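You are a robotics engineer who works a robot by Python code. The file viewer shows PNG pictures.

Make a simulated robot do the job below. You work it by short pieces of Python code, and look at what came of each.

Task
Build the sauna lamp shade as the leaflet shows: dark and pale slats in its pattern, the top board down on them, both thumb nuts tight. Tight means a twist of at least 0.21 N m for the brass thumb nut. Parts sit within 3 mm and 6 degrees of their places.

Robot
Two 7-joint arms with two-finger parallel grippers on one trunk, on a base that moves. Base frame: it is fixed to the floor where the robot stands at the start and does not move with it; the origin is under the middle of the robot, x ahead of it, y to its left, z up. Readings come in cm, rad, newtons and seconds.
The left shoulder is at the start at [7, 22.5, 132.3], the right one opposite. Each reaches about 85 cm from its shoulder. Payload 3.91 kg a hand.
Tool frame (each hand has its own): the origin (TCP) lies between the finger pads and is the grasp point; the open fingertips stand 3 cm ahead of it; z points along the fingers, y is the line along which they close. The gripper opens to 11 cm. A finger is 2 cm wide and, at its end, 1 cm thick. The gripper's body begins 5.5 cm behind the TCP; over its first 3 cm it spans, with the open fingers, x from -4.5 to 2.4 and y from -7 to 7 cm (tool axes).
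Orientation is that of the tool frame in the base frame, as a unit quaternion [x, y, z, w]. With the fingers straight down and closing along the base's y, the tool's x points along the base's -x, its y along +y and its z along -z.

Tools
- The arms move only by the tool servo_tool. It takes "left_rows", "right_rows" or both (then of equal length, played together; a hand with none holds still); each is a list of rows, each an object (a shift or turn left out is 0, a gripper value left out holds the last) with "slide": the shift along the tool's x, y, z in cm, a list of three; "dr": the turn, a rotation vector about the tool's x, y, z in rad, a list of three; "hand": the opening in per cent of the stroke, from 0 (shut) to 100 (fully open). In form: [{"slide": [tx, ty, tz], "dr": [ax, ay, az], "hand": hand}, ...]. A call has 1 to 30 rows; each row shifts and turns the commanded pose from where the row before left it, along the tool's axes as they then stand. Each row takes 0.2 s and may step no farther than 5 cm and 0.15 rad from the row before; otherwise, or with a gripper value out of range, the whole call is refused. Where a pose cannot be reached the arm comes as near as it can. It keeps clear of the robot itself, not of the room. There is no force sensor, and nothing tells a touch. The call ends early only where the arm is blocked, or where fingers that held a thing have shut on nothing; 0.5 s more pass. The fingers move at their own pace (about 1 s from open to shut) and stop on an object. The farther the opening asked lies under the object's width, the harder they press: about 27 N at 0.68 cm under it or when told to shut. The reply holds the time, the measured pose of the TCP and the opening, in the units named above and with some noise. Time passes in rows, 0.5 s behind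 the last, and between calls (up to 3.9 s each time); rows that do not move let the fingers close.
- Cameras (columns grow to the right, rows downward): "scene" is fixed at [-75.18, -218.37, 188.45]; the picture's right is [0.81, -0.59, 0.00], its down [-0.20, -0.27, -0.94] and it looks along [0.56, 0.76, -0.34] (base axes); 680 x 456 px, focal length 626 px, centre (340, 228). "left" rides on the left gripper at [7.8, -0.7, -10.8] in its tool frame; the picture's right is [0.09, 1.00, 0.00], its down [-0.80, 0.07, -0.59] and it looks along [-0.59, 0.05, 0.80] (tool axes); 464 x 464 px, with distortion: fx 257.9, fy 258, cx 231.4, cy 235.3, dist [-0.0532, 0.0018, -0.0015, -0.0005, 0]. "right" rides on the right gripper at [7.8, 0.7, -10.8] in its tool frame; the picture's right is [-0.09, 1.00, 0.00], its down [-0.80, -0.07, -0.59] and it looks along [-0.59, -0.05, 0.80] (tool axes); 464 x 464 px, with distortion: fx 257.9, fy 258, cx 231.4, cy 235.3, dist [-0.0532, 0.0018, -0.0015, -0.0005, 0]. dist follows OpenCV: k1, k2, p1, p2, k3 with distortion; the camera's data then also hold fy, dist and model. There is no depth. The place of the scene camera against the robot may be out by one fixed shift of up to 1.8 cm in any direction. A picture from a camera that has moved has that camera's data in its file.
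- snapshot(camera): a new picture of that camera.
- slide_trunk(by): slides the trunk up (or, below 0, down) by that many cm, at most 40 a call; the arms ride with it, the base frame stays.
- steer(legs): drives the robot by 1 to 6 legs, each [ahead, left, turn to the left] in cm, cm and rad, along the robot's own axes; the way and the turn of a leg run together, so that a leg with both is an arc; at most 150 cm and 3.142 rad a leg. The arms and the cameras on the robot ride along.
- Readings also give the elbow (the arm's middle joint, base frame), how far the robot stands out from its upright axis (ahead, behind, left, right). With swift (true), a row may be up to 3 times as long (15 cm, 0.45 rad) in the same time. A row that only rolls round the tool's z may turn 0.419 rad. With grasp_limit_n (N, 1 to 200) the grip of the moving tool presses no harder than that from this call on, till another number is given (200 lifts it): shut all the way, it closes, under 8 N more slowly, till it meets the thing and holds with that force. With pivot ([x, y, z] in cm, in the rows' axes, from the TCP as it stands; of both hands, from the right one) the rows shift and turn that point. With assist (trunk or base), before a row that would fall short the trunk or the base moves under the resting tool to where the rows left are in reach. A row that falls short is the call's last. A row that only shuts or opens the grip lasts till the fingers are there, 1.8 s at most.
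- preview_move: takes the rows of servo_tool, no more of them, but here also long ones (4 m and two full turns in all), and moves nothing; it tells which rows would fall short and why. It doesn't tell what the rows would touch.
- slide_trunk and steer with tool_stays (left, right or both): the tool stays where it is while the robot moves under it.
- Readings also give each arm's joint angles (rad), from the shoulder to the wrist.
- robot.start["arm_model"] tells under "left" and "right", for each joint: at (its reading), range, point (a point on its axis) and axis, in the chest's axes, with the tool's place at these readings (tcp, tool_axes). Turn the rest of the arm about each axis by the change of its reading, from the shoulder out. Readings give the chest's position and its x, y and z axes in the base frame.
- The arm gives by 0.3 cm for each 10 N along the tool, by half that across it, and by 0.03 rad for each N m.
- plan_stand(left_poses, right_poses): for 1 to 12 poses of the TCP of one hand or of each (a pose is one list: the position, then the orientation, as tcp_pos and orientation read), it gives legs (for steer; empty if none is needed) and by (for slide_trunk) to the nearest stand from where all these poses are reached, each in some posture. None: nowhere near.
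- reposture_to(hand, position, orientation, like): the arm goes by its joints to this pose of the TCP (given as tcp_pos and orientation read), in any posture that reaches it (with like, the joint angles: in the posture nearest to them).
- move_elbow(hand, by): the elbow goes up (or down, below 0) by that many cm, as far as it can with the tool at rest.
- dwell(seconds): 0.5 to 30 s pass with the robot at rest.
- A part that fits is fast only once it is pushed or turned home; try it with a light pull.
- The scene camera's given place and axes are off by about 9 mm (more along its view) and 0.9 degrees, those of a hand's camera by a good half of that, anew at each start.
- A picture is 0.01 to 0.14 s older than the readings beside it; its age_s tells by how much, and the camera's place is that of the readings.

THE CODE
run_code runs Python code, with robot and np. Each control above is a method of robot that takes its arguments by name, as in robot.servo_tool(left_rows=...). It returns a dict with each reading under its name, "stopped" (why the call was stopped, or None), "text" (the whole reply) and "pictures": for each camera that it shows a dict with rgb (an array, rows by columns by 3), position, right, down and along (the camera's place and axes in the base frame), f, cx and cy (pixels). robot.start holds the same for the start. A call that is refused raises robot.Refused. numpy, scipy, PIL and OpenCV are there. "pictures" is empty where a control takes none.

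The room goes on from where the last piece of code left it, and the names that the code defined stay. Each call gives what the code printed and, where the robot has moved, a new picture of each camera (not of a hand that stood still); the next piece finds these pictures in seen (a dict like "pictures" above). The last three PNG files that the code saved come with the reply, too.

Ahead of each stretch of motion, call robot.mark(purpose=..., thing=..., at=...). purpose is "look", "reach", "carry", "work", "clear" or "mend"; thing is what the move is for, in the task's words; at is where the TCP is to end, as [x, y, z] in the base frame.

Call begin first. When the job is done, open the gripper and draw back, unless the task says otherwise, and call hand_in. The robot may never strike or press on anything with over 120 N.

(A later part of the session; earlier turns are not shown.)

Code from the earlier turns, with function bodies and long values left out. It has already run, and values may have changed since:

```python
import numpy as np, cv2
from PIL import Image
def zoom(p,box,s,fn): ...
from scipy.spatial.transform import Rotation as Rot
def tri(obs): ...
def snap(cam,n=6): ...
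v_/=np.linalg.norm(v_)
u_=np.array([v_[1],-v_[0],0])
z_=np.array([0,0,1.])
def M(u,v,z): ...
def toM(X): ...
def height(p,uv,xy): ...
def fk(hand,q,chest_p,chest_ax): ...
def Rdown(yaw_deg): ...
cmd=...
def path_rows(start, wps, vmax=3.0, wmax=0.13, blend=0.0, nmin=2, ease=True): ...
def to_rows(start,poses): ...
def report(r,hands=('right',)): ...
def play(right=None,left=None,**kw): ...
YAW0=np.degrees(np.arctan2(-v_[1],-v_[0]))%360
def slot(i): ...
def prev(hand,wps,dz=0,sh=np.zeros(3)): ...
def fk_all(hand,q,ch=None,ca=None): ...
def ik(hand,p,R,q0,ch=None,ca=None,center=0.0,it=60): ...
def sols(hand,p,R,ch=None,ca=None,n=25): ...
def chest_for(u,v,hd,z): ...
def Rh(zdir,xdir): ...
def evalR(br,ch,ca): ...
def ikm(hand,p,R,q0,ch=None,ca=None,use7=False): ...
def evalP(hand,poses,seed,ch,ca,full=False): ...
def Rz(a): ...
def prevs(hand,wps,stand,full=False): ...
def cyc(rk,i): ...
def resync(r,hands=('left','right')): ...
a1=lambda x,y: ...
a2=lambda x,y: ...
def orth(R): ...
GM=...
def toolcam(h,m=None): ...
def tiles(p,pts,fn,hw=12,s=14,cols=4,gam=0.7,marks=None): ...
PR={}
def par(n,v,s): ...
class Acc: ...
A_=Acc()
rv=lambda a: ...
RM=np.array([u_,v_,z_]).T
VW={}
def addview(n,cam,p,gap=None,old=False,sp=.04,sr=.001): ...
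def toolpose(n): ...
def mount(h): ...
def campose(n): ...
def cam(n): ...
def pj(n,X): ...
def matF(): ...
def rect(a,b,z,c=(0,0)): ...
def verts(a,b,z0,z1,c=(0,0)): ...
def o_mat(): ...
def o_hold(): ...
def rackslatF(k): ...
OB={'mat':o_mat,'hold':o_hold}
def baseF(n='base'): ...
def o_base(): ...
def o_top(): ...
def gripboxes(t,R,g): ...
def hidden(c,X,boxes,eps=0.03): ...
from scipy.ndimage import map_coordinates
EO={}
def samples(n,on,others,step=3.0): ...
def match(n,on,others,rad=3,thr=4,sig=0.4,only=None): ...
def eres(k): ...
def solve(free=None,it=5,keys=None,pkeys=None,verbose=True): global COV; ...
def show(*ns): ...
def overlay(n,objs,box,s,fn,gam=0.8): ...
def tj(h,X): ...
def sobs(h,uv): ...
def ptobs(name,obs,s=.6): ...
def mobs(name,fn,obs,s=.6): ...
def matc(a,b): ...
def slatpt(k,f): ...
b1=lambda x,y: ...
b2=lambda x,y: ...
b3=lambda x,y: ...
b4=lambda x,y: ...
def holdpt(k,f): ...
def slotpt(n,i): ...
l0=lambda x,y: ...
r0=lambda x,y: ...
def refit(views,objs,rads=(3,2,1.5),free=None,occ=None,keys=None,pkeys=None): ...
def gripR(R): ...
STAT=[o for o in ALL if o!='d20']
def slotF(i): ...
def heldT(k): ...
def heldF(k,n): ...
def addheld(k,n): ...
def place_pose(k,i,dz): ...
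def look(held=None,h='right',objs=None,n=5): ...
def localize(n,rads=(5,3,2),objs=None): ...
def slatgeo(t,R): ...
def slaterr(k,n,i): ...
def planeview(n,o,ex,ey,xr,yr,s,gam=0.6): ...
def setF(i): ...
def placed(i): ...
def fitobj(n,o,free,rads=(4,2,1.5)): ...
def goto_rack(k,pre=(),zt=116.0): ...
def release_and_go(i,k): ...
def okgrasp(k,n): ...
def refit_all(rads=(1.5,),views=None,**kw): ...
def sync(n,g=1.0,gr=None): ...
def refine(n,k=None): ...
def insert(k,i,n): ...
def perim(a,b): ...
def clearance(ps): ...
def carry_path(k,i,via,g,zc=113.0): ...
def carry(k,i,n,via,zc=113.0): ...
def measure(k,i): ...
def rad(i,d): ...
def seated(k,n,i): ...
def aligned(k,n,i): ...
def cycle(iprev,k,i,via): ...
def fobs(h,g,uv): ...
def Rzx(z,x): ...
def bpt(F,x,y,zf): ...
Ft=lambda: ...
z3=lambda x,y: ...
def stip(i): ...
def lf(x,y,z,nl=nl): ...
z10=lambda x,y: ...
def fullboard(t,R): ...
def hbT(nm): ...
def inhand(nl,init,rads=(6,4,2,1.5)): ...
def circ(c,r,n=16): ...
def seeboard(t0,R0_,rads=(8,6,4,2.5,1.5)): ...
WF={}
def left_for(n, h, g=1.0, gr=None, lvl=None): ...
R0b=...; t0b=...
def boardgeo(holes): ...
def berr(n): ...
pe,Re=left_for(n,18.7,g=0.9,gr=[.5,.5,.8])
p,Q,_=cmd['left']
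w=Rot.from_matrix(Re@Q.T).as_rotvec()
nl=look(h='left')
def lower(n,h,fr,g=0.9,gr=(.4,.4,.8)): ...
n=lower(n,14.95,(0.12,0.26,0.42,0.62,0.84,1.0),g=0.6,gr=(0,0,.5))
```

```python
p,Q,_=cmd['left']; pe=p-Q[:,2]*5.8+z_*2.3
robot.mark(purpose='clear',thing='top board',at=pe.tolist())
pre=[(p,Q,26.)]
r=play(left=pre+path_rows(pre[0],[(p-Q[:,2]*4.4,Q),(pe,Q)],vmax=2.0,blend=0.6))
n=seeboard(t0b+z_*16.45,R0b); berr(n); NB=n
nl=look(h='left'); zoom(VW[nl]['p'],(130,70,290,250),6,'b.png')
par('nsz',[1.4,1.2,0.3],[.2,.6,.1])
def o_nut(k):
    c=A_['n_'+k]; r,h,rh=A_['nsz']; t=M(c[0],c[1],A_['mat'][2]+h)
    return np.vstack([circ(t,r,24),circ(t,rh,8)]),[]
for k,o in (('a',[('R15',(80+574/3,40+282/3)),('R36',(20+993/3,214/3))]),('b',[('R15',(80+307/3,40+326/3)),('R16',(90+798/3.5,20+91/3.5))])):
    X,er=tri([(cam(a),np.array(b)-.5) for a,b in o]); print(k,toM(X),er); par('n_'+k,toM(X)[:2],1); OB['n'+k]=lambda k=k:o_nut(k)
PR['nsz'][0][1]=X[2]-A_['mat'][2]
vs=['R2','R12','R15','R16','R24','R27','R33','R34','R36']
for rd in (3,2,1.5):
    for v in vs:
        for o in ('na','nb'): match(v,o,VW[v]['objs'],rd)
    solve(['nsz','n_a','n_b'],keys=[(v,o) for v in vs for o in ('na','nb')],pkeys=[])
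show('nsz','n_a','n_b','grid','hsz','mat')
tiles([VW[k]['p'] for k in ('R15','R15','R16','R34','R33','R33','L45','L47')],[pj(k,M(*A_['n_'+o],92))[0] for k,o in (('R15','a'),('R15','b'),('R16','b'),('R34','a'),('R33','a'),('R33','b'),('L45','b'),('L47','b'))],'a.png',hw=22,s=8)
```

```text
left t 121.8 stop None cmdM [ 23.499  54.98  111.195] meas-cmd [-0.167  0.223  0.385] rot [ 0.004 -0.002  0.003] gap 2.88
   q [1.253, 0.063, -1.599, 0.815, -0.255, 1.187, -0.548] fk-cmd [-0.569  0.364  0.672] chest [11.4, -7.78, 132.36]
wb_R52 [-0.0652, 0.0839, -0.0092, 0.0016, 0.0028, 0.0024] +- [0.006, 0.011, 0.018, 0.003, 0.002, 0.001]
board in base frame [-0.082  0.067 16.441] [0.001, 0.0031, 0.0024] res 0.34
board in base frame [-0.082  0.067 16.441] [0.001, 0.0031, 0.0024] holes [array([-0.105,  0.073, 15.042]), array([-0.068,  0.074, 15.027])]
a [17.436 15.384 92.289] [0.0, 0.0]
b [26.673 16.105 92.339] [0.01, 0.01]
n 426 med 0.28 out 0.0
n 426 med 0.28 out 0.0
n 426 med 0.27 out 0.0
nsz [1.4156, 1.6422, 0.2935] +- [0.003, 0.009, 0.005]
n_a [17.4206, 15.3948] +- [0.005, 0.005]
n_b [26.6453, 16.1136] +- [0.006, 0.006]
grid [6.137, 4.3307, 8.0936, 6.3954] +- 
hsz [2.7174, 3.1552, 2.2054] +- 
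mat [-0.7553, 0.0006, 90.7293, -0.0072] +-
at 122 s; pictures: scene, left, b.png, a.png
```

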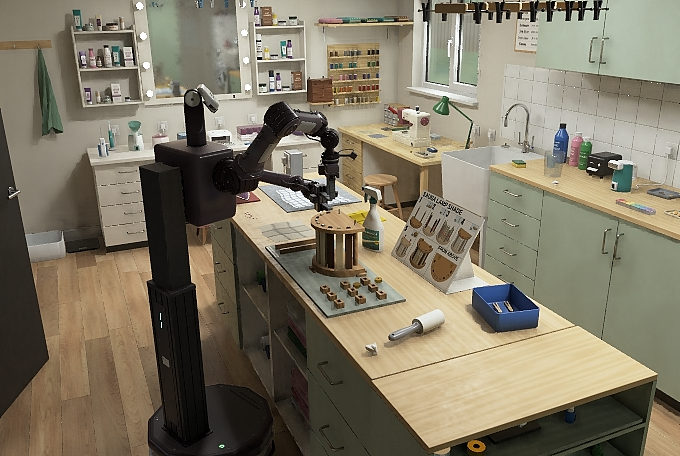

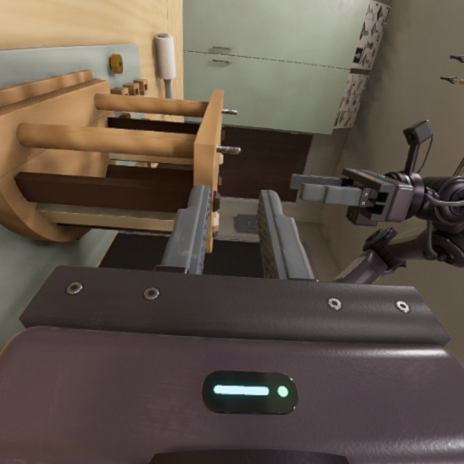

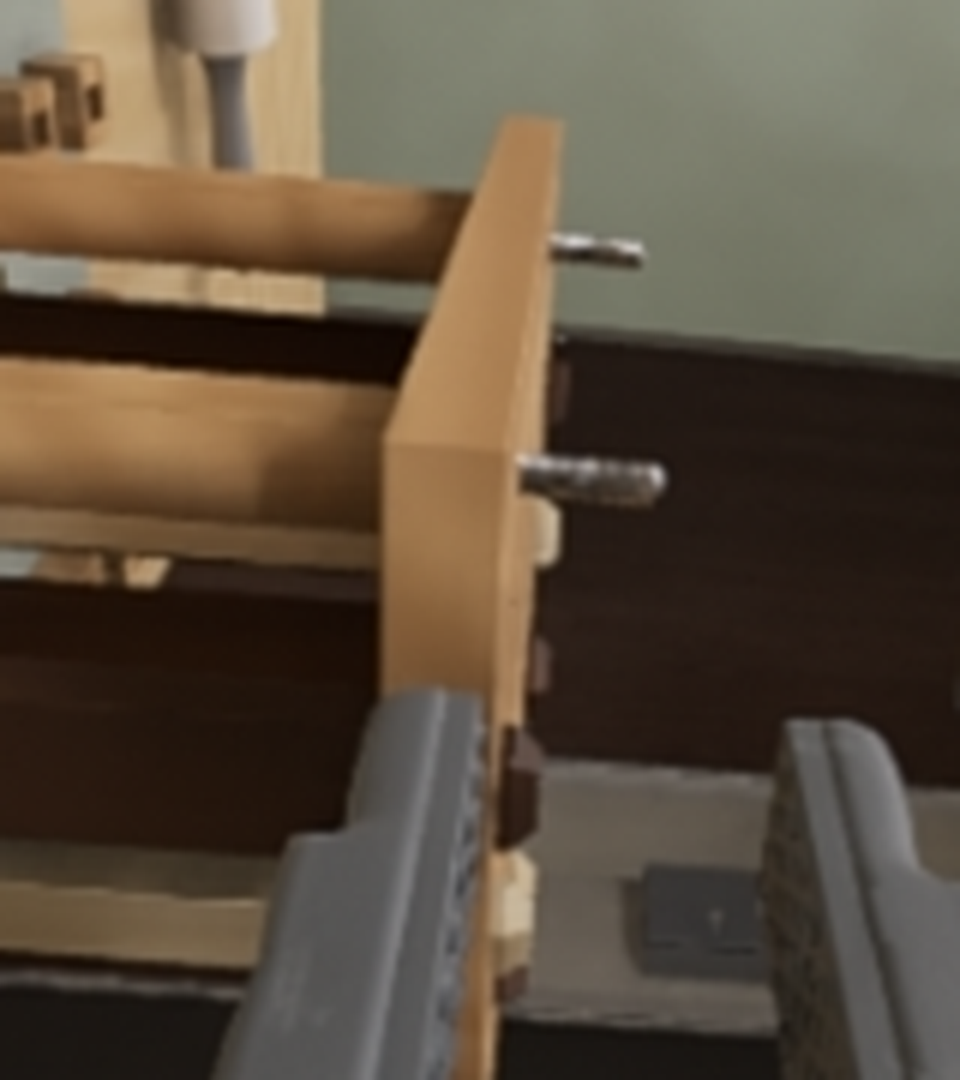

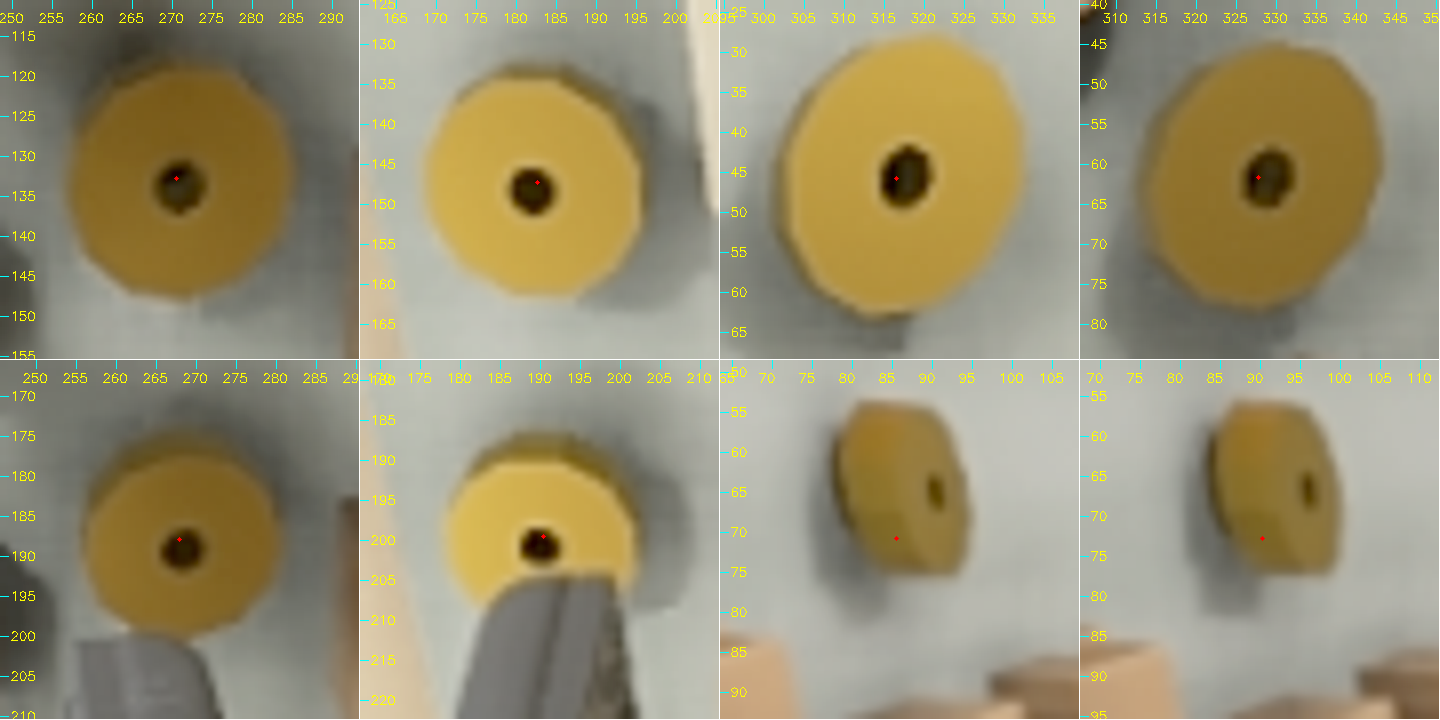

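```python
# move my right tool frame onto the roll axis
old=mount('right')[0].copy(); GM['right'][0]=np.array([7.8,0.7,-10.82]); PR['m_right'][0][:3]=old-[0.16,0,0]-GM['right'][0]
for k,V in VW.items():
    if V['cam']=='right': V['t']=V['t']+V['Rt']@[0.16,0,0]
for k in PR:
    if k.startswith('h_'): PR[k][0][0]-=.16
tl,Rl=WF[NB](); par('lid',[0,0,0,0],[.1,.1,.05,.005]); RL=rv([0,0,Rot.from_matrix(Rl@R0b.T).as_rotvec()[2]])@R0b
def lidF():
    d=A_['lid']; return tl+d[:3],rv([0,0,d[3]])@RL
OB['lid']=lambda: (boardgeo(True)@lidF()[1].T+lidF()[0],fullboard(*lidF())[1]); STAT.append('lid')
def nutgeo(t,R):
    r,h,rh=A_['nsz']; return np.vstack([circ([0,0,0],r,12)@rv([0,0,np.pi/12]).T,circ([0,0,0],rh,8)])@R.T+t,[]
for k in 'ab':
    best=[]
    OB['n'+k]=lambda k=k: nutgeo(M(*A_['n_'+k],A_['mat'][2]+A_['nsz'][1]),rv([0,0,A_['na_'+k][0]]))
    for a0 in (0,.13,.26,.39):
        par('na_'+k,[a0],.3)
        for it in range(2):
            for v in vs: match(v,'n'+k,VW[v]['objs'],1.5)
            solve(['na_'+k,'n_'+k],keys=[(v,'n'+k) for v in vs],pkeys=[],verbose=False)
        best.append((np.mean(np.minimum(np.concatenate([eres((v,'n'+k)) for v in vs if (v,'n'+k) in EO])**2,2)),PR['na_'+k][0][0]))
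    PR['na_'+k][0][0]=min(best)[1]; print(k,[(round(a,3),round(np.degrees(b)%30,1)) for a,b in best],PR['n_'+k][0])
def nutyaw(k):
    a=np.degrees(A_['na_'+k][0]); return a+30*round((YAW0+90-a)/30)
ZN=A_['mat'][2]+A_['nsz'][1]; print(nutyaw('a'),nutyaw('b'),ZN)
gb=M(*A_['n_b'],ZN+2.05); Rn=Rdown(nutyaw('b'))
t,R=toolpose(NB); cmd['right'][0],cmd['right'][1]=t,R
ps=path_rows(cmd['right'],[(np.r_[gb[:2],115]-v_*0.5,Rn,40),(gb+z_*1.7,Rn,40)],vmax=3.6,blend=3)
tx=robot.preview_move(right_rows=to_rows(cmd['right'],ps+[(gb,Rn,40),(gb+z_*22,Rn,40),(M(23.5,44.3,117),Rz(120)@Rn,40),(M(23.5,44.3,113),Rz(120)@Rn,40)]))['text'];print(len(ps),tx)
if tx.startswith('every'):
    robot.mark(purpose='reach',thing='brass thumb nut',at=gb.tolist())
    r=play(right=ps); n=look(objs=STAT+['na','nb']); localize(n); t,R=toolpose(n); print('nut in tool',R.T@(M(*A_['n_b'],ZN)-t))
    overlay(n,VW[n]['objs'],(80,40,400,300),4,'a.png')
```

```text
a [(np.float64(0.127), np.float64(27.7)), (np.float64(0.151), np.float64(12.8)), (np.float64(0.233), np.float64(11.9)), (np.float64(1.166), np.float64(11.0))] [17.418 15.396]
b [(np.float64(0.148), np.float64(0.5)), (np.float64(0.133), np.float64(7.6)), (np.float64(0.144), np.float64(19.3)), (np.float64(0.155), np.float64(22.0))] [26.645 16.114]
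357.6674681560556 337.60574896074814 92.37146583973231
13 every row is in reach
right t 124.9 stop None cmdM [26.645 16.114 96.121] meas-cmd [-0.03   0.257 -0.111] rot [ 0.004 -0.003  0.002] gap 4.42
   q [-0.846, 2.117, 0.014, 1.457, -0.688, 0.44, -0.66] fk-cmd [-0.389  0.416  0.233] chest [11.42, -7.71, 132.31]
nut in tool [0.09  0.055 3.687]
at 125 s; pictures: scene, right, a.png
```

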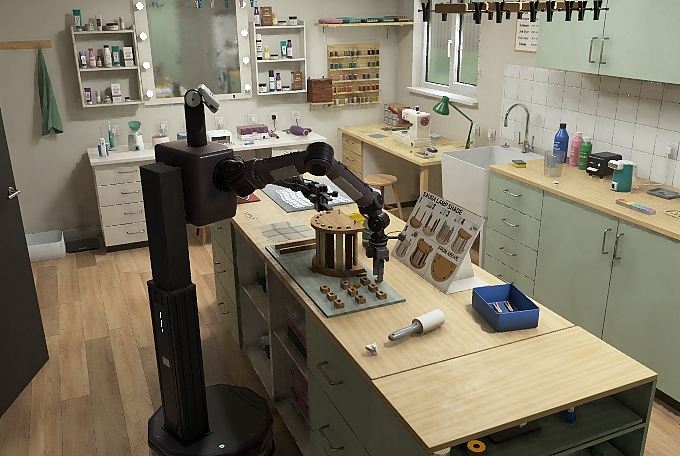

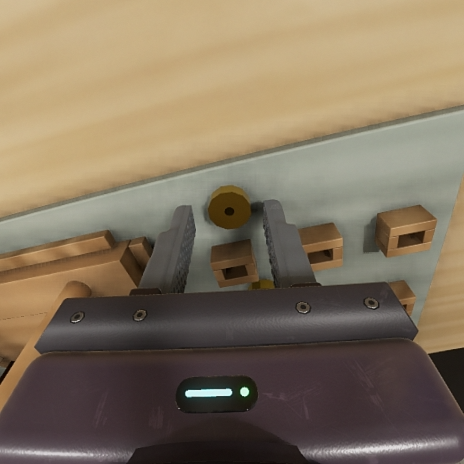

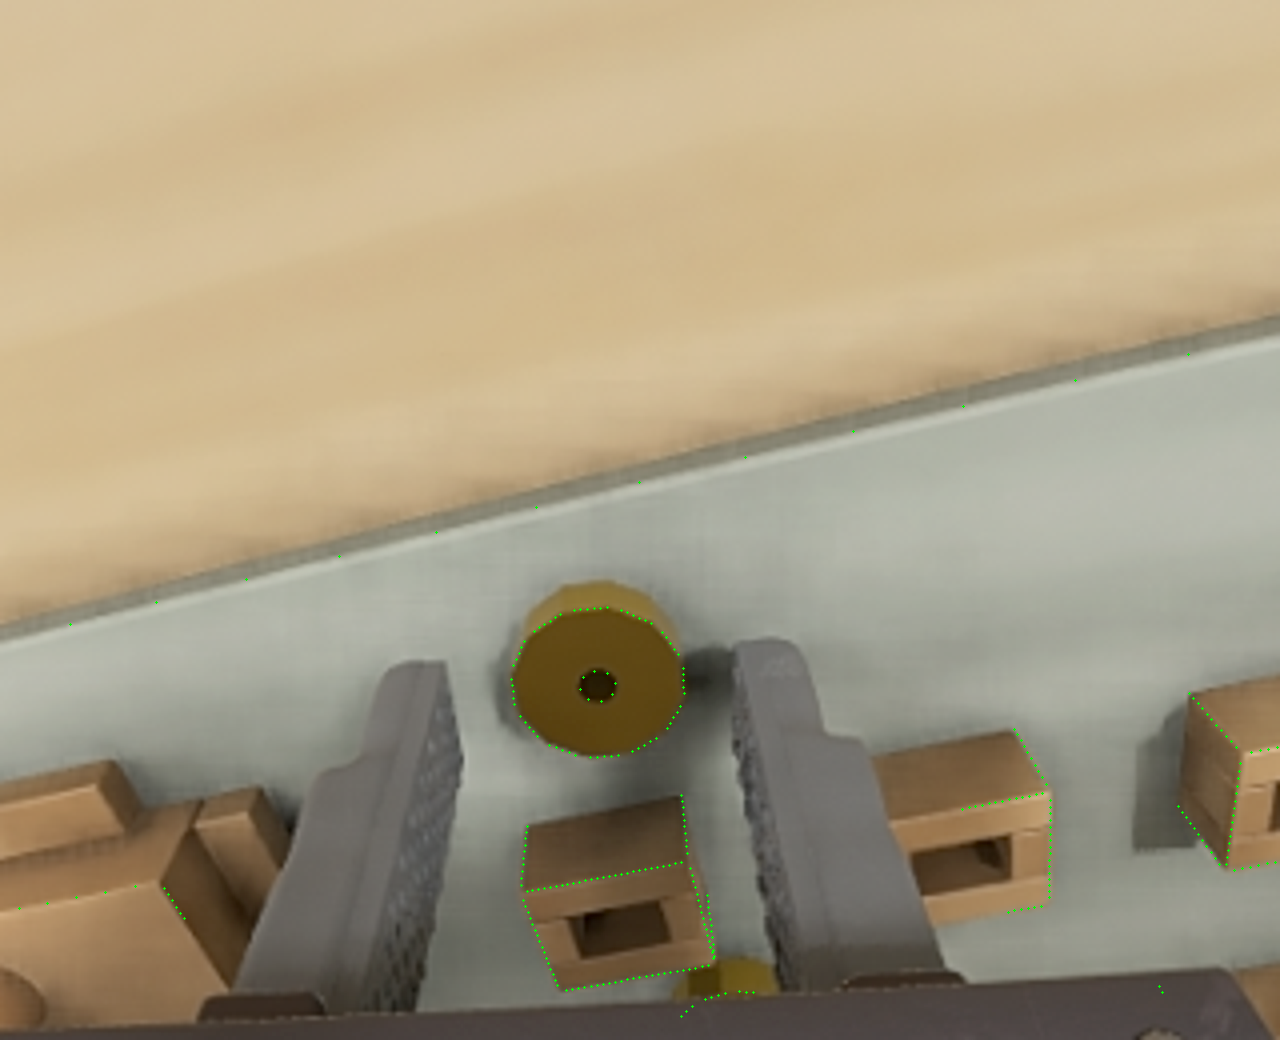

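```python
t,R=toolpose(n); c=M(*A_['n_b'],ZN)
ims=[planeview(k,c,R[:,1],R[:,0],(-2,2),(-2,2.6),130,0.6) for k in (n,'R15','R16')]
Image.fromarray(np.hstack(ims)).save('a.png')
def radial(k,c,R):
    a=np.radians(np.arange(0,360,2)); rr=np.arange(1.15,1.62,.01)
    X=c+rr[None,:,None]*(np.cos(a)[:,None,None]*R[:,0]+np.sin(a)[:,None,None]*R[:,1])
    uv=pj(k,X.reshape(-1,3)).reshape(X.shape[:2]+(2,))
    I=np.stack([map_coordinates(VW[k]['img'][...,j],[uv[...,1],uv[...,0]],order=3) for j in range(3)],-1)
    g=np.linalg.norm(np.diff(I,axis=1),axis=2); r=rr[g.argmax(1)]+.005
    F=np.fft.rfft(r-r.mean())/90; print(k,r.mean().round(3),{j:(abs(F[j]).round(3),(np.degrees(-np.angle(-F[j]))/j).round(1)) for j in (10,12,14,16,18,20,24)})
for k in (n,'R15','R16'): radial(k,c,R)
for k in ('R15','R34','R16'): radial(k,M(*A_['n_a'],ZN),Rdown(YAW0+90))
```

```text
R54 1.416 {10: (np.float64(0.002), np.float64(-0.9)), 12: (np.float64(0.018), np.float64(-3.5)), 14: (np.float64(0.002), np.float64(8.6)), 16: (np.float64(0.003), np.float64(-1.2)), 18: (np.float64(0.003), np.float64(8.2)), 20: (np.float64(0.001), np.float64(-1.6)), 24: (np.float64(0.003), np.float64(3.4))}
R15 1.423 {10: (np.float64(0.01), np.float64(6.9)), 12: (np.float64(0.014), np.float64(-4.0)), 14: (np.float64(0.002), np.float64(6.3)), 16: (np.float64(0.001), np.float64(5.9)), 18: (np.float64(0.003), np.float64(-0.2)), 20: (np.float64(0.002), np.float64(4.9)), 24: (np.float64(0.003), np.float64(3.8))}
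R16 1.437 {10: (np.float64(0.005), np.float64(-8.8)), 12: (np.float64(0.011), np.float64(-4.3)), 14: (np.float64(0.006), np.float64(6.0)), 16: (np.float64(0.003), np.float64(-5.8)), 18: (np.float64(0.003), np.float64(6.2)), 20: (np.float64(0.005), np.float64(-0.2)), 24: (np.float64(0.005), np.float64(1.9))}
R15 1.422 {10: (np.float64(0.003), np.float64(14.6)), 12: (np.float64(0.022), np.float64(13.1)), 14: (np.float64(0.006), np.float64(-7.7)), 16: (np.float64(0.008), np.float64(-4.0)), 18: (np.float64(0.005), np.float64(0.8)), 20: (np.float64(0.004), np.float64(2.9)), 24: (np.float64(0.004), np.float64(7.3))}
R34 1.463 {10: (np.float64(0.007), np.float64(-6.7)), 12: (np.float64(0.012), np.float64(12.3)), 14: (np.float64(0.01), np.float64(-8.3)), 16: (np.float64(0.007), np.float64(9.3)), 18: (np.float64(0.009), np.float64(-1.2)), 20: (np.float64(0.004), np.float64(-5.0)), 24: (np.float64(0.009), np.float64(-6.9))}
R16 1.456 {10: (np.float64(0.007), np.float64(16.9)), 12: (np.float64(0.006), np.float64(-14.1)), 14: (np.float64(0.009), np.float64(12.4)), 16: (np.float64(0.009), np.float64(3.4)), 18: (np.float64(0.004), np.float64(0.1)), 20: (np.float64(0.008), np.float64(0.3)), 24: (np.float64(0.007), np.float64(3.7))}
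at 125 s; pictures: a.png
```

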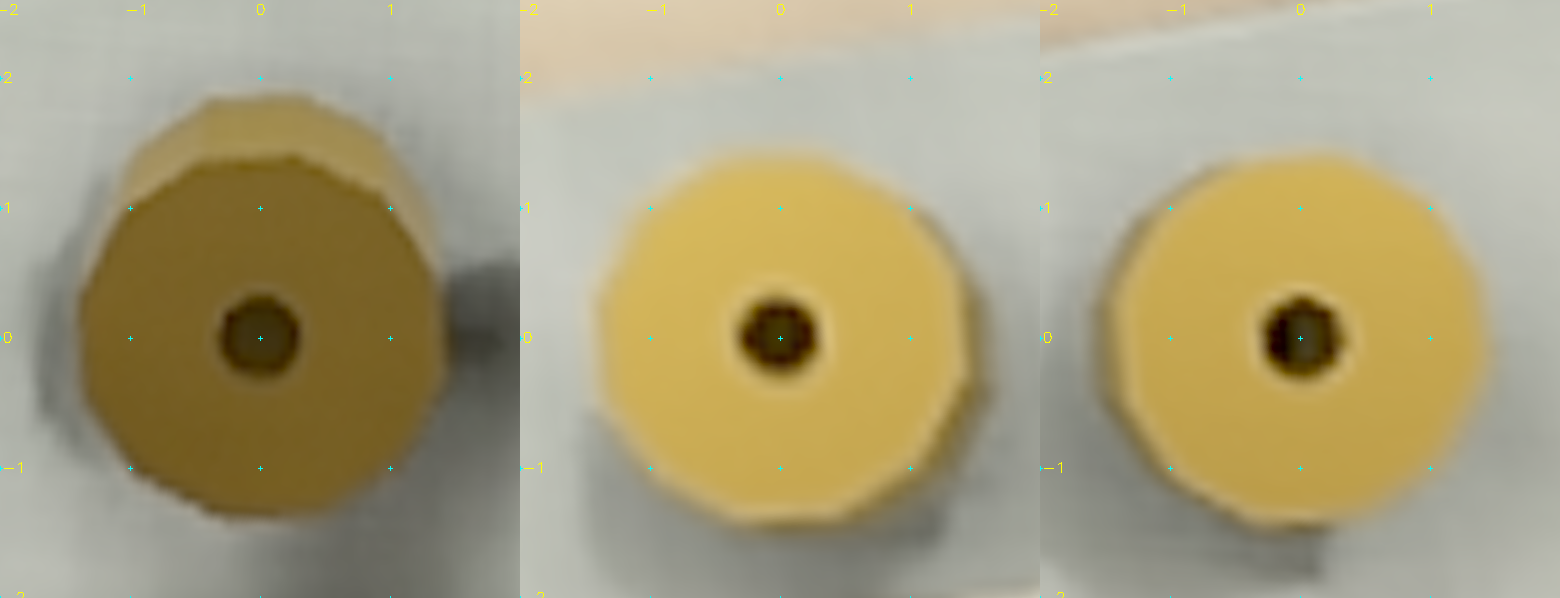

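```python
def stud(s): 
    t,R=baseF(); return t+R@[2.0,s*7.5,18.34]
def nutinhand(n,z0=2.05):
    nm='hn_'+n; par(nm,[0,0,z0,0],[.2,.1,.05,.2])
    def f():
        t,R=toolpose(n); h=A_[nm]; return nutgeo(t+R@h[:3],R@rv([0,0,h[3]]))
    OB['N'+n]=f
    for rd in (4,2,1.5):
        match(n,'N'+n,[],rd); solve([nm],keys=[(n,'N'+n)],pkeys=[],verbose=False)
    t,R=toolpose(n); show(nm); return t+R@A_[nm][:3]
def picknut(k,n,s,dyaw,yaw_end):
    sync(n,.8,.5); Rn=Rdown(dyaw); gb=M(*A_['n_'+k],ZN+2.05); p=cmd['right'][0]
    hv=stud(s)+z_*4.1; Re=Rdown(yaw_end)
    pre=[(np.r_[gb[:2],p[2]-0.5],Rn,38.),(gb+z_*0.4,Rn,36.),(gb,Rn,36.),(gb,Rn,0.)]
    ps=pre+path_rows(pre[-1],[(gb+z_*11,Rn),(gb+z_*22.5,Rdown(dyaw+(yaw_end-dyaw)*.25)),(hv+z_*1.5,Re),(hv,Re)],vmax=3.6,wmax=0.148,blend=2)
    tx=robot.preview_move(right_rows=to_rows(cmd['right'],ps))['text'];print(len(ps),tx); assert tx.startswith('every')
    robot.mark(purpose='carry',thing='brass thumb nut',at=(hv-z_*0.6).tolist())
    r=play(right=ps); print([l for l in r['text'].split('\n') if 'allow' in l])
    return seenut(s)
def seenut(s,z0=2.05):
    n=look(); VW[n]['extra']=gripboxes(cmd['left'][0],cmd['left'][1],2.9)
    t,R=toolpose(n); VW[n]['extra'].append((t+R@[0,0,z0+.85],R,np.array([1.5,1.5,.8]))); localize(n); VW[n]['extra'].pop()
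    X=nutinhand(n,z0); t,R=toolpose(n); print('nut top - stud tip (mat axes)',RM.T@(X-stud(s)),'tcp - stud',RM.T@(t-stud(s)),'tilt',RM.T@R[:,2])
    overlay(n,VW[n]['objs']+['N'+n],(60,20,420,300),3.3,'a.png')
    L=snap('left'); zoom(L,(190,90,300,190),9,'b.png'); LS.append(L); return n
LS=[]
n=picknut('b',n,1,341.1,478)
```

```text
true-cmd [-0.072  0.066 -0.063] rot(M) [ 0.001  0.002 -0.001] true-meas [-0.042 -0.191  0.049]
25 every row is in reach
right t 131.1 stop None cmdM [ 23.527  44.25  115.88 ] meas-cmd [ 0.077 -0.02  -0.15 ] rot [0.    0.    0.002] gap 2.73
   q [-0.684, 2.457, 0.62, 1.759, -1.152, 0.574, -2.583] fk-cmd [-0.399  0.2    0.264] chest [11.48, -7.69, 132.45]
["right joints allow a turn about the tool's z of: [5.585, -0.349]"]
hn_R55 [-0.1113, -0.0154, 2.0538, 0.0192] +- [0.026, 0.01, 0.039, 0.038]
nut top - stud tip (mat axes) [-0.011 -0.054  2.055] tcp - stud [-0.073  0.04   4.108] tilt [ 0.001  0.    -1.   ]
at 131 s; pictures: scene, right, a.png, b.png
```

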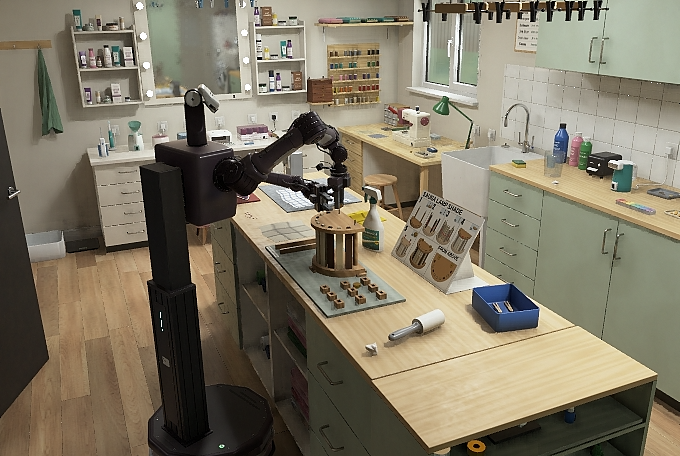

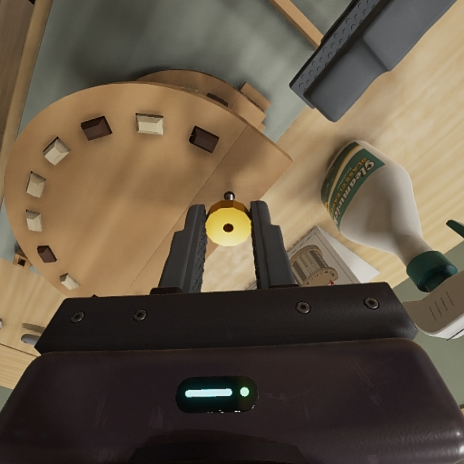

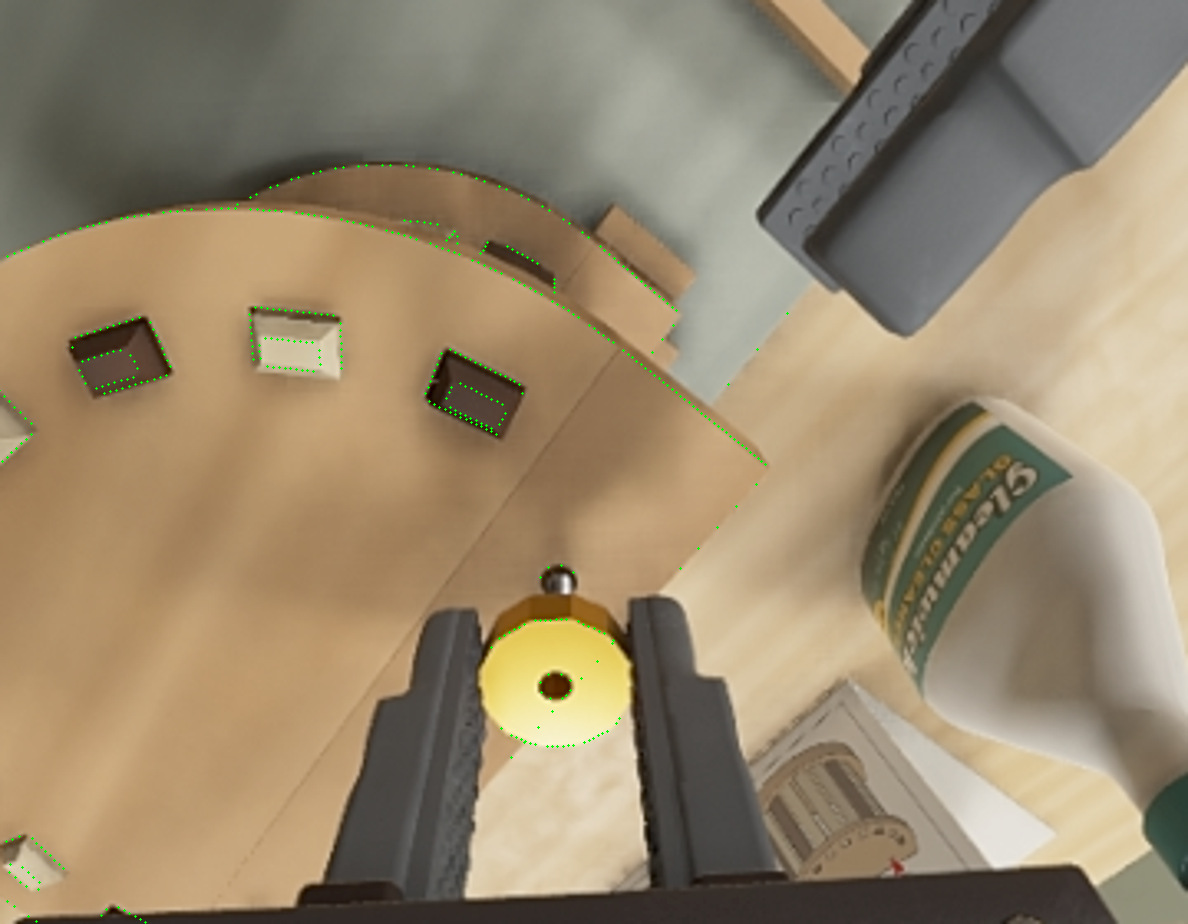

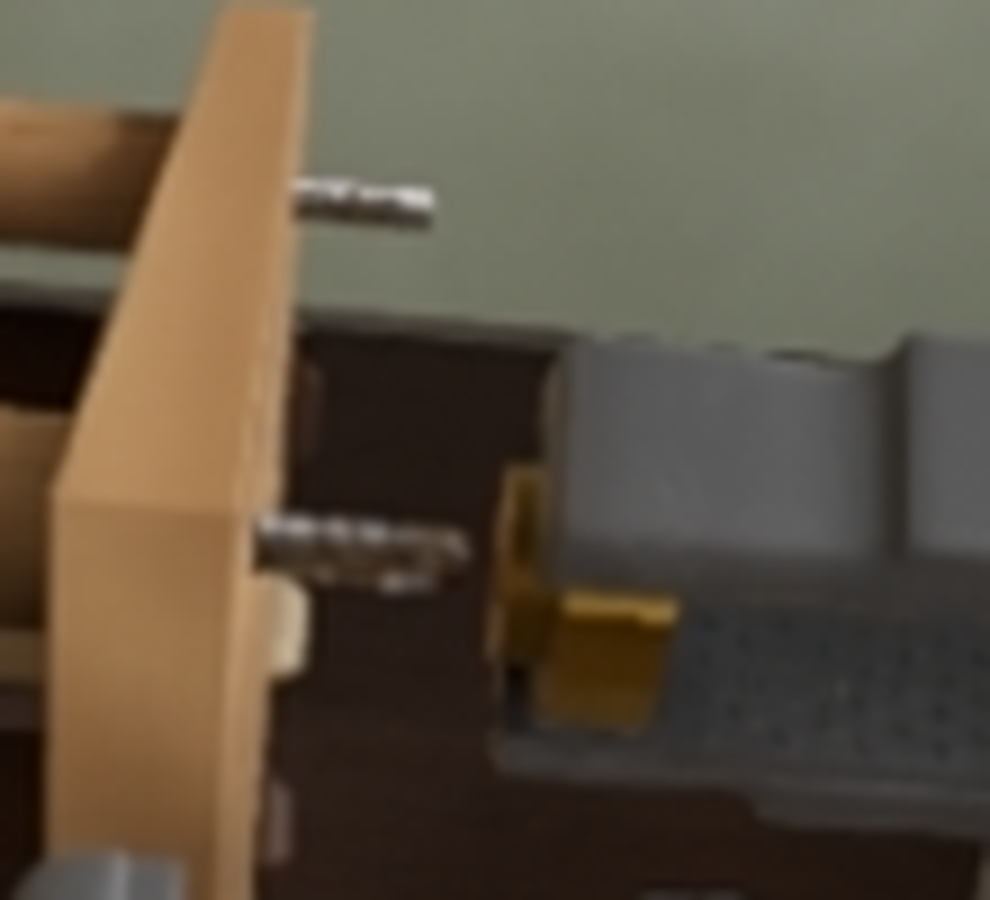

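```python
sync(n,1.0,0.0); hn=A_['hn_'+n][:3].copy()
def nutpose(s,h,yaw,hn):
    R=Rdown(yaw); return stud(s)+z_*h-R@hn,R
p,R=nutpose(1,1.3,478,hn); p0=cmd['right'][0]
r=play(right=[(np.r_[p[:2],p0[2]+(p[2]-p0[2])*f],R,0.) for f in (.3,.65,1)])
n=seenut(1)
```

```text
true-cmd [-0.073  0.04   0.008] rot(M) [ 0.    -0.001 -0.002] true-meas [-0.151  0.06   0.158]
right t 132.0 stop None cmdM [ 23.467  44.344 115.134] meas-cmd [ 0.185 -0.002 -0.224] rot [ 0.002 -0.001  0.005] gap 2.73
   q [-0.703, 2.461, 0.616, 1.758, -1.136, 0.56, -2.574] fk-cmd [-0.239  0.177  0.027] chest [11.48, -7.68, 132.32]
hn_R56 [-0.111, -0.0162, 2.0548, 0.0161] +- [0.026, 0.01, 0.039, 0.037]
nut top - stud tip (mat axes) [ 0.048 -0.02   1.299] tcp - stud [-0.015  0.076  3.354] tilt [ 0.002 -0.    -1.   ]
at 132 s; pictures: scene, right, a.png, b.png
```

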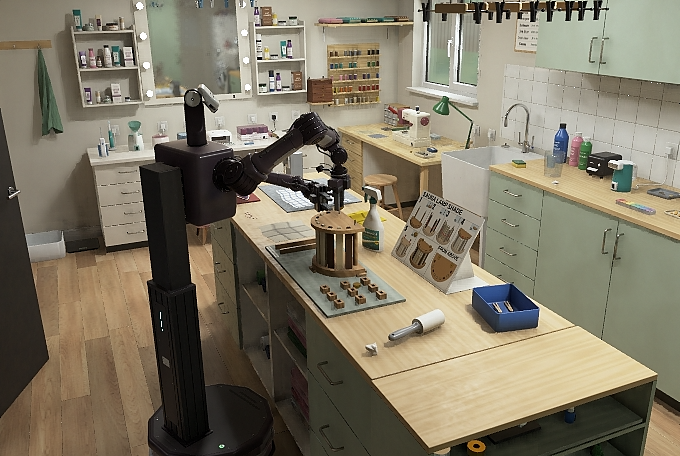

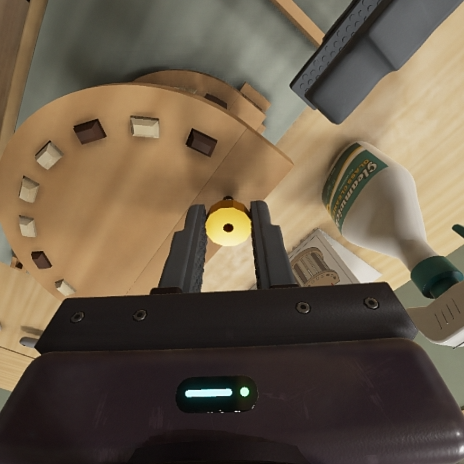

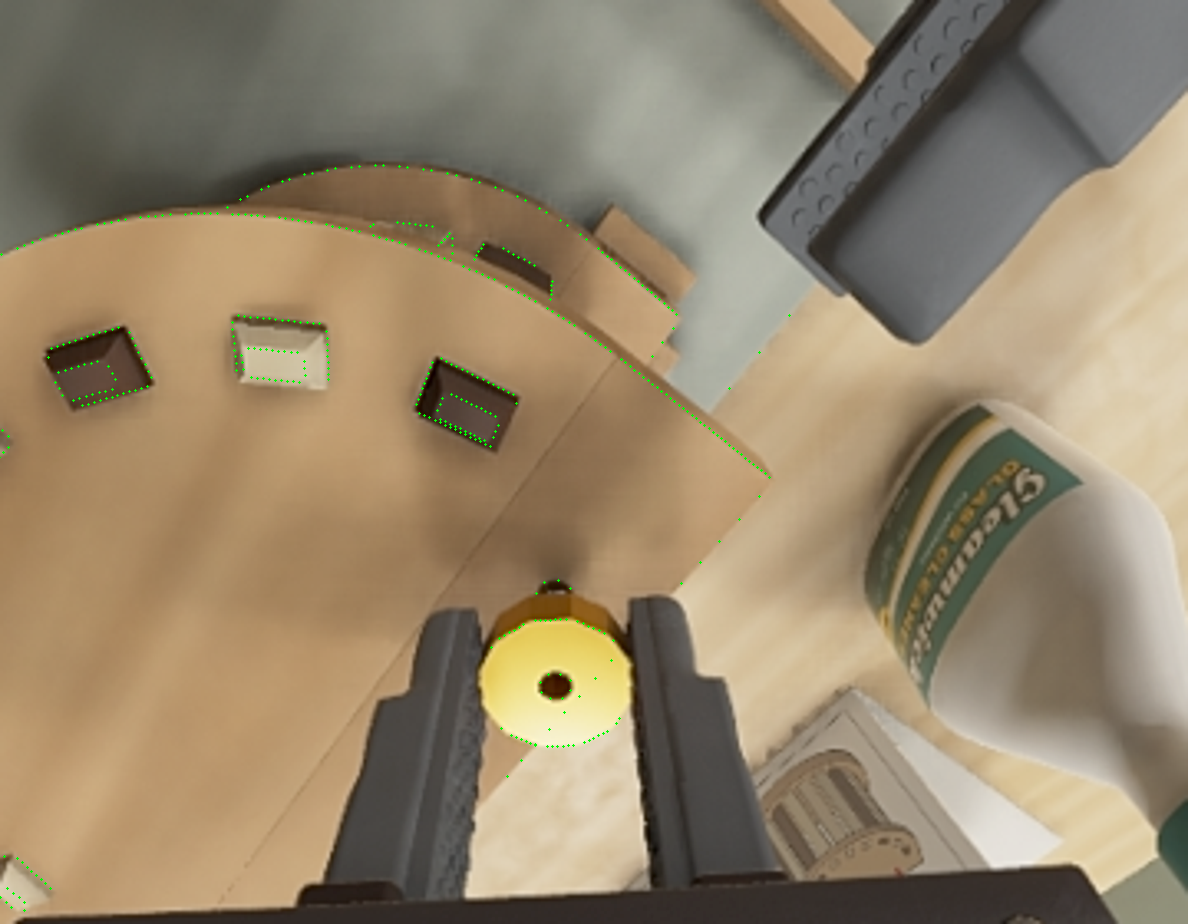

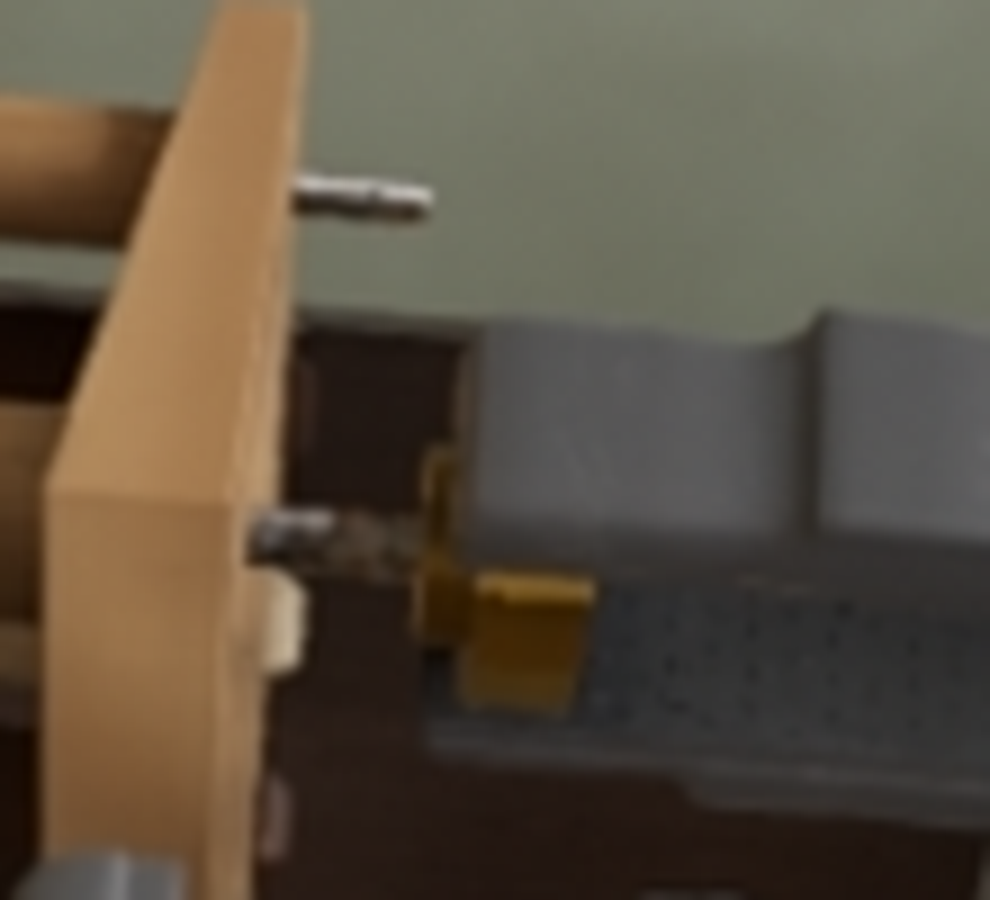

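```python
p0=cmd['right'][0]
r=play(right=[(p0-u_*0.03-z_*d,R,0.) for d in (.25,.5)])
n=seenut(1)
```

```text
right t 132.7 stop None cmdM [ 23.437  44.344 114.634] meas-cmd [0.096 0.074 0.046] rot [ 0.002 -0.001  0.005] gap 2.73
   q [-0.709, 2.459, 0.614, 1.761, -1.129, 0.553, -2.571] fk-cmd [-0.224  0.164  0.16 ] chest [11.49, -7.68, 132.32]
hn_R57 [-0.1098, -0.0163, 2.0523, 0.0173] +- [0.026, 0.01, 0.039, 0.037]
nut top - stud tip (mat axes) [ 0.009 -0.031  0.912] tcp - stud [-0.052  0.065  2.964] tilt [ 0.001 -0.001 -1.   ]
at 133 s; pictures: scene, right, a.png, b.png
```

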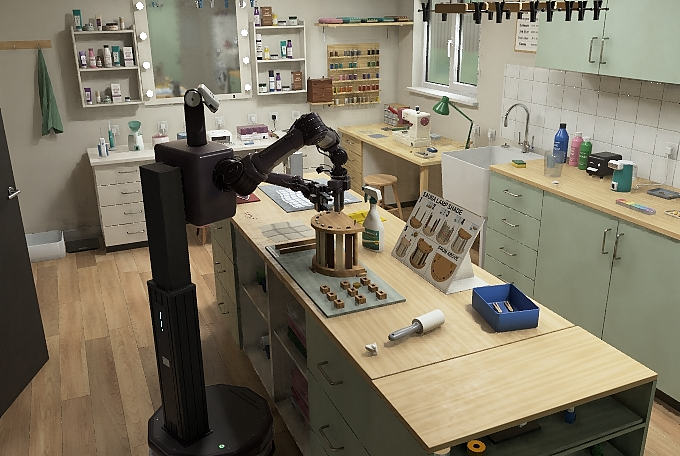

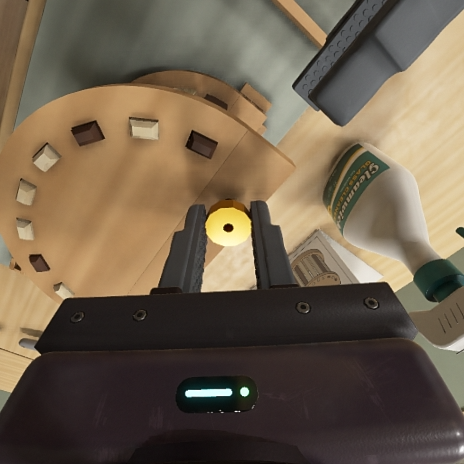

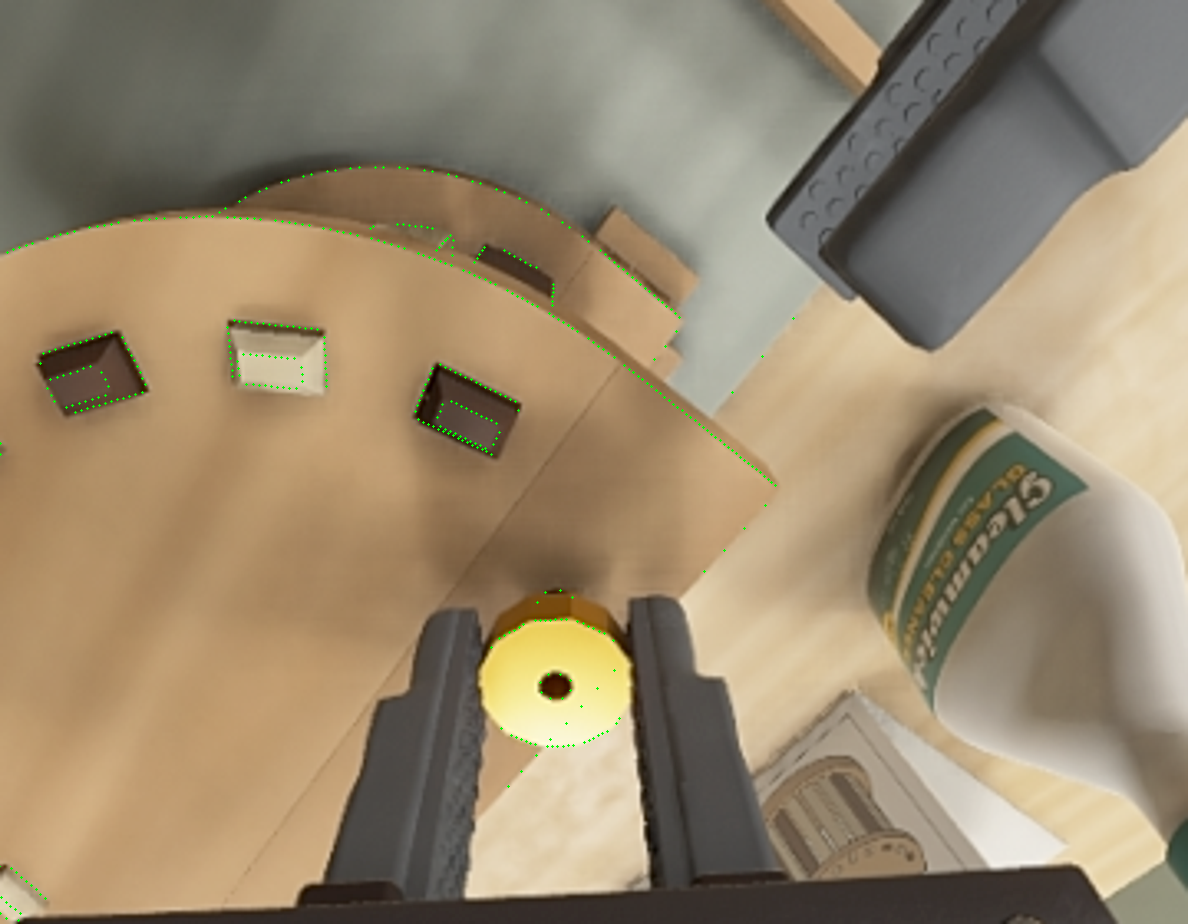

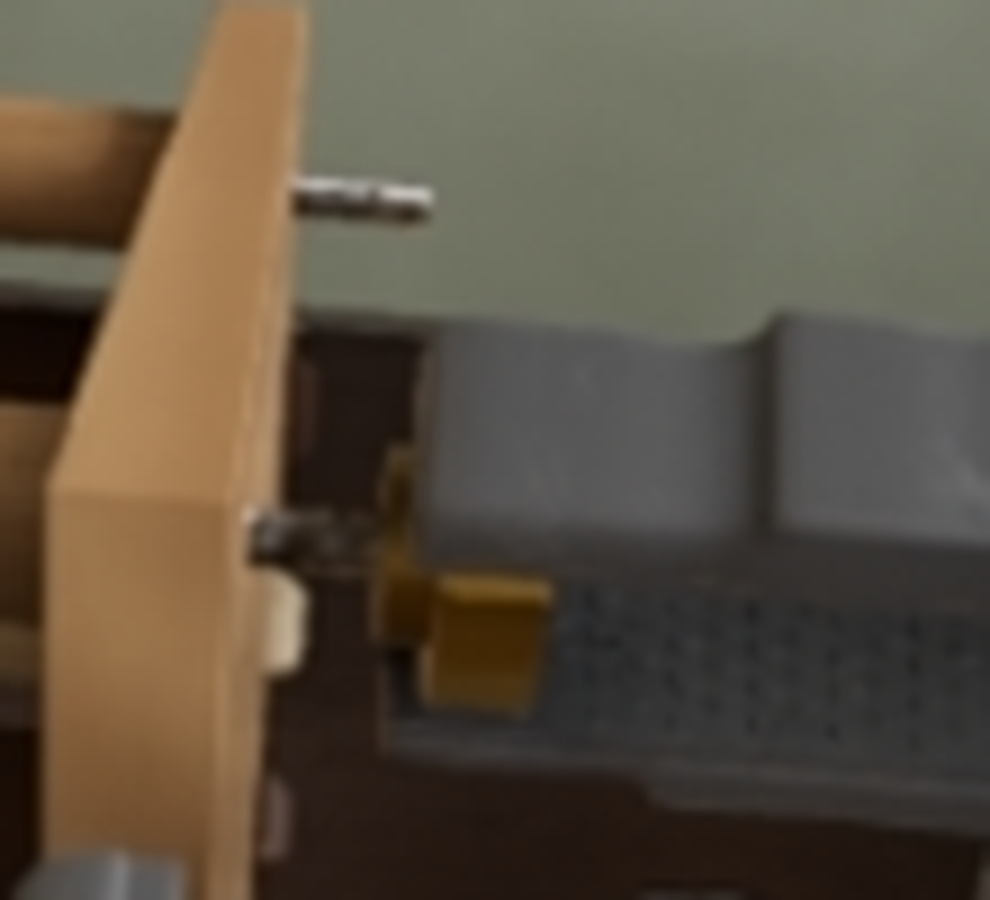

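```python
def roll(start,ang,step=0.41):
    p,R,h=start; m=int(np.ceil(abs(ang)/step)); return [(p,R@rv([0,0,ang*(i+1)/m]),h) for i in range(m)]
_to_rows=to_rows
def to_rows(start,poses):
    rows=_to_rows(start,poses)
    for w in rows:
        w['slide']=[0. if abs(x)<1e-7 else x for x in w['slide']]; w['dr']=[0. if abs(x)<1e-7 else x for x in w['dr']]
    return rows
robot.mark(purpose='work',thing='brass thumb nut',at=(stud(1)+z_*1.9).tolist())
p0,R,_=cmd['right']
ps=[(p0+u_*0.035-v_*0.04-z_*0.22,R@rv([0,0,0.12]),0.)]; ps+=roll(ps[-1],5.28)
print(robot.preview_move(right_rows=to_rows(cmd['right'],ps))['text'])
r=play(right=ps); n=seenut(1)
```

```text
every row is in reach
right t 136.0 stop None cmdM [ 23.472  44.304 114.414] meas-cmd [ 0.169 -0.006  0.026] rot [ 0.002 -0.    -0.005] gap 2.73
   q [-0.834, 2.367, 0.808, 1.731, -1.29, 0.459, 2.756] fk-cmd [-0.309  0.306  0.25 ] chest [11.47, -7.6, 132.48]
hn_R58 [-0.1227, -0.0134, 2.0727, 0.0212] +- [0.026, 0.01, 0.038, 0.037]
nut top - stud tip (mat axes) [0.08  0.015 0.607] tcp - stud [-0.042  0.021  2.679] tilt [-0.001  0.002 -1.   ]
at 136 s; pictures: scene, right, a.png, b.png
```

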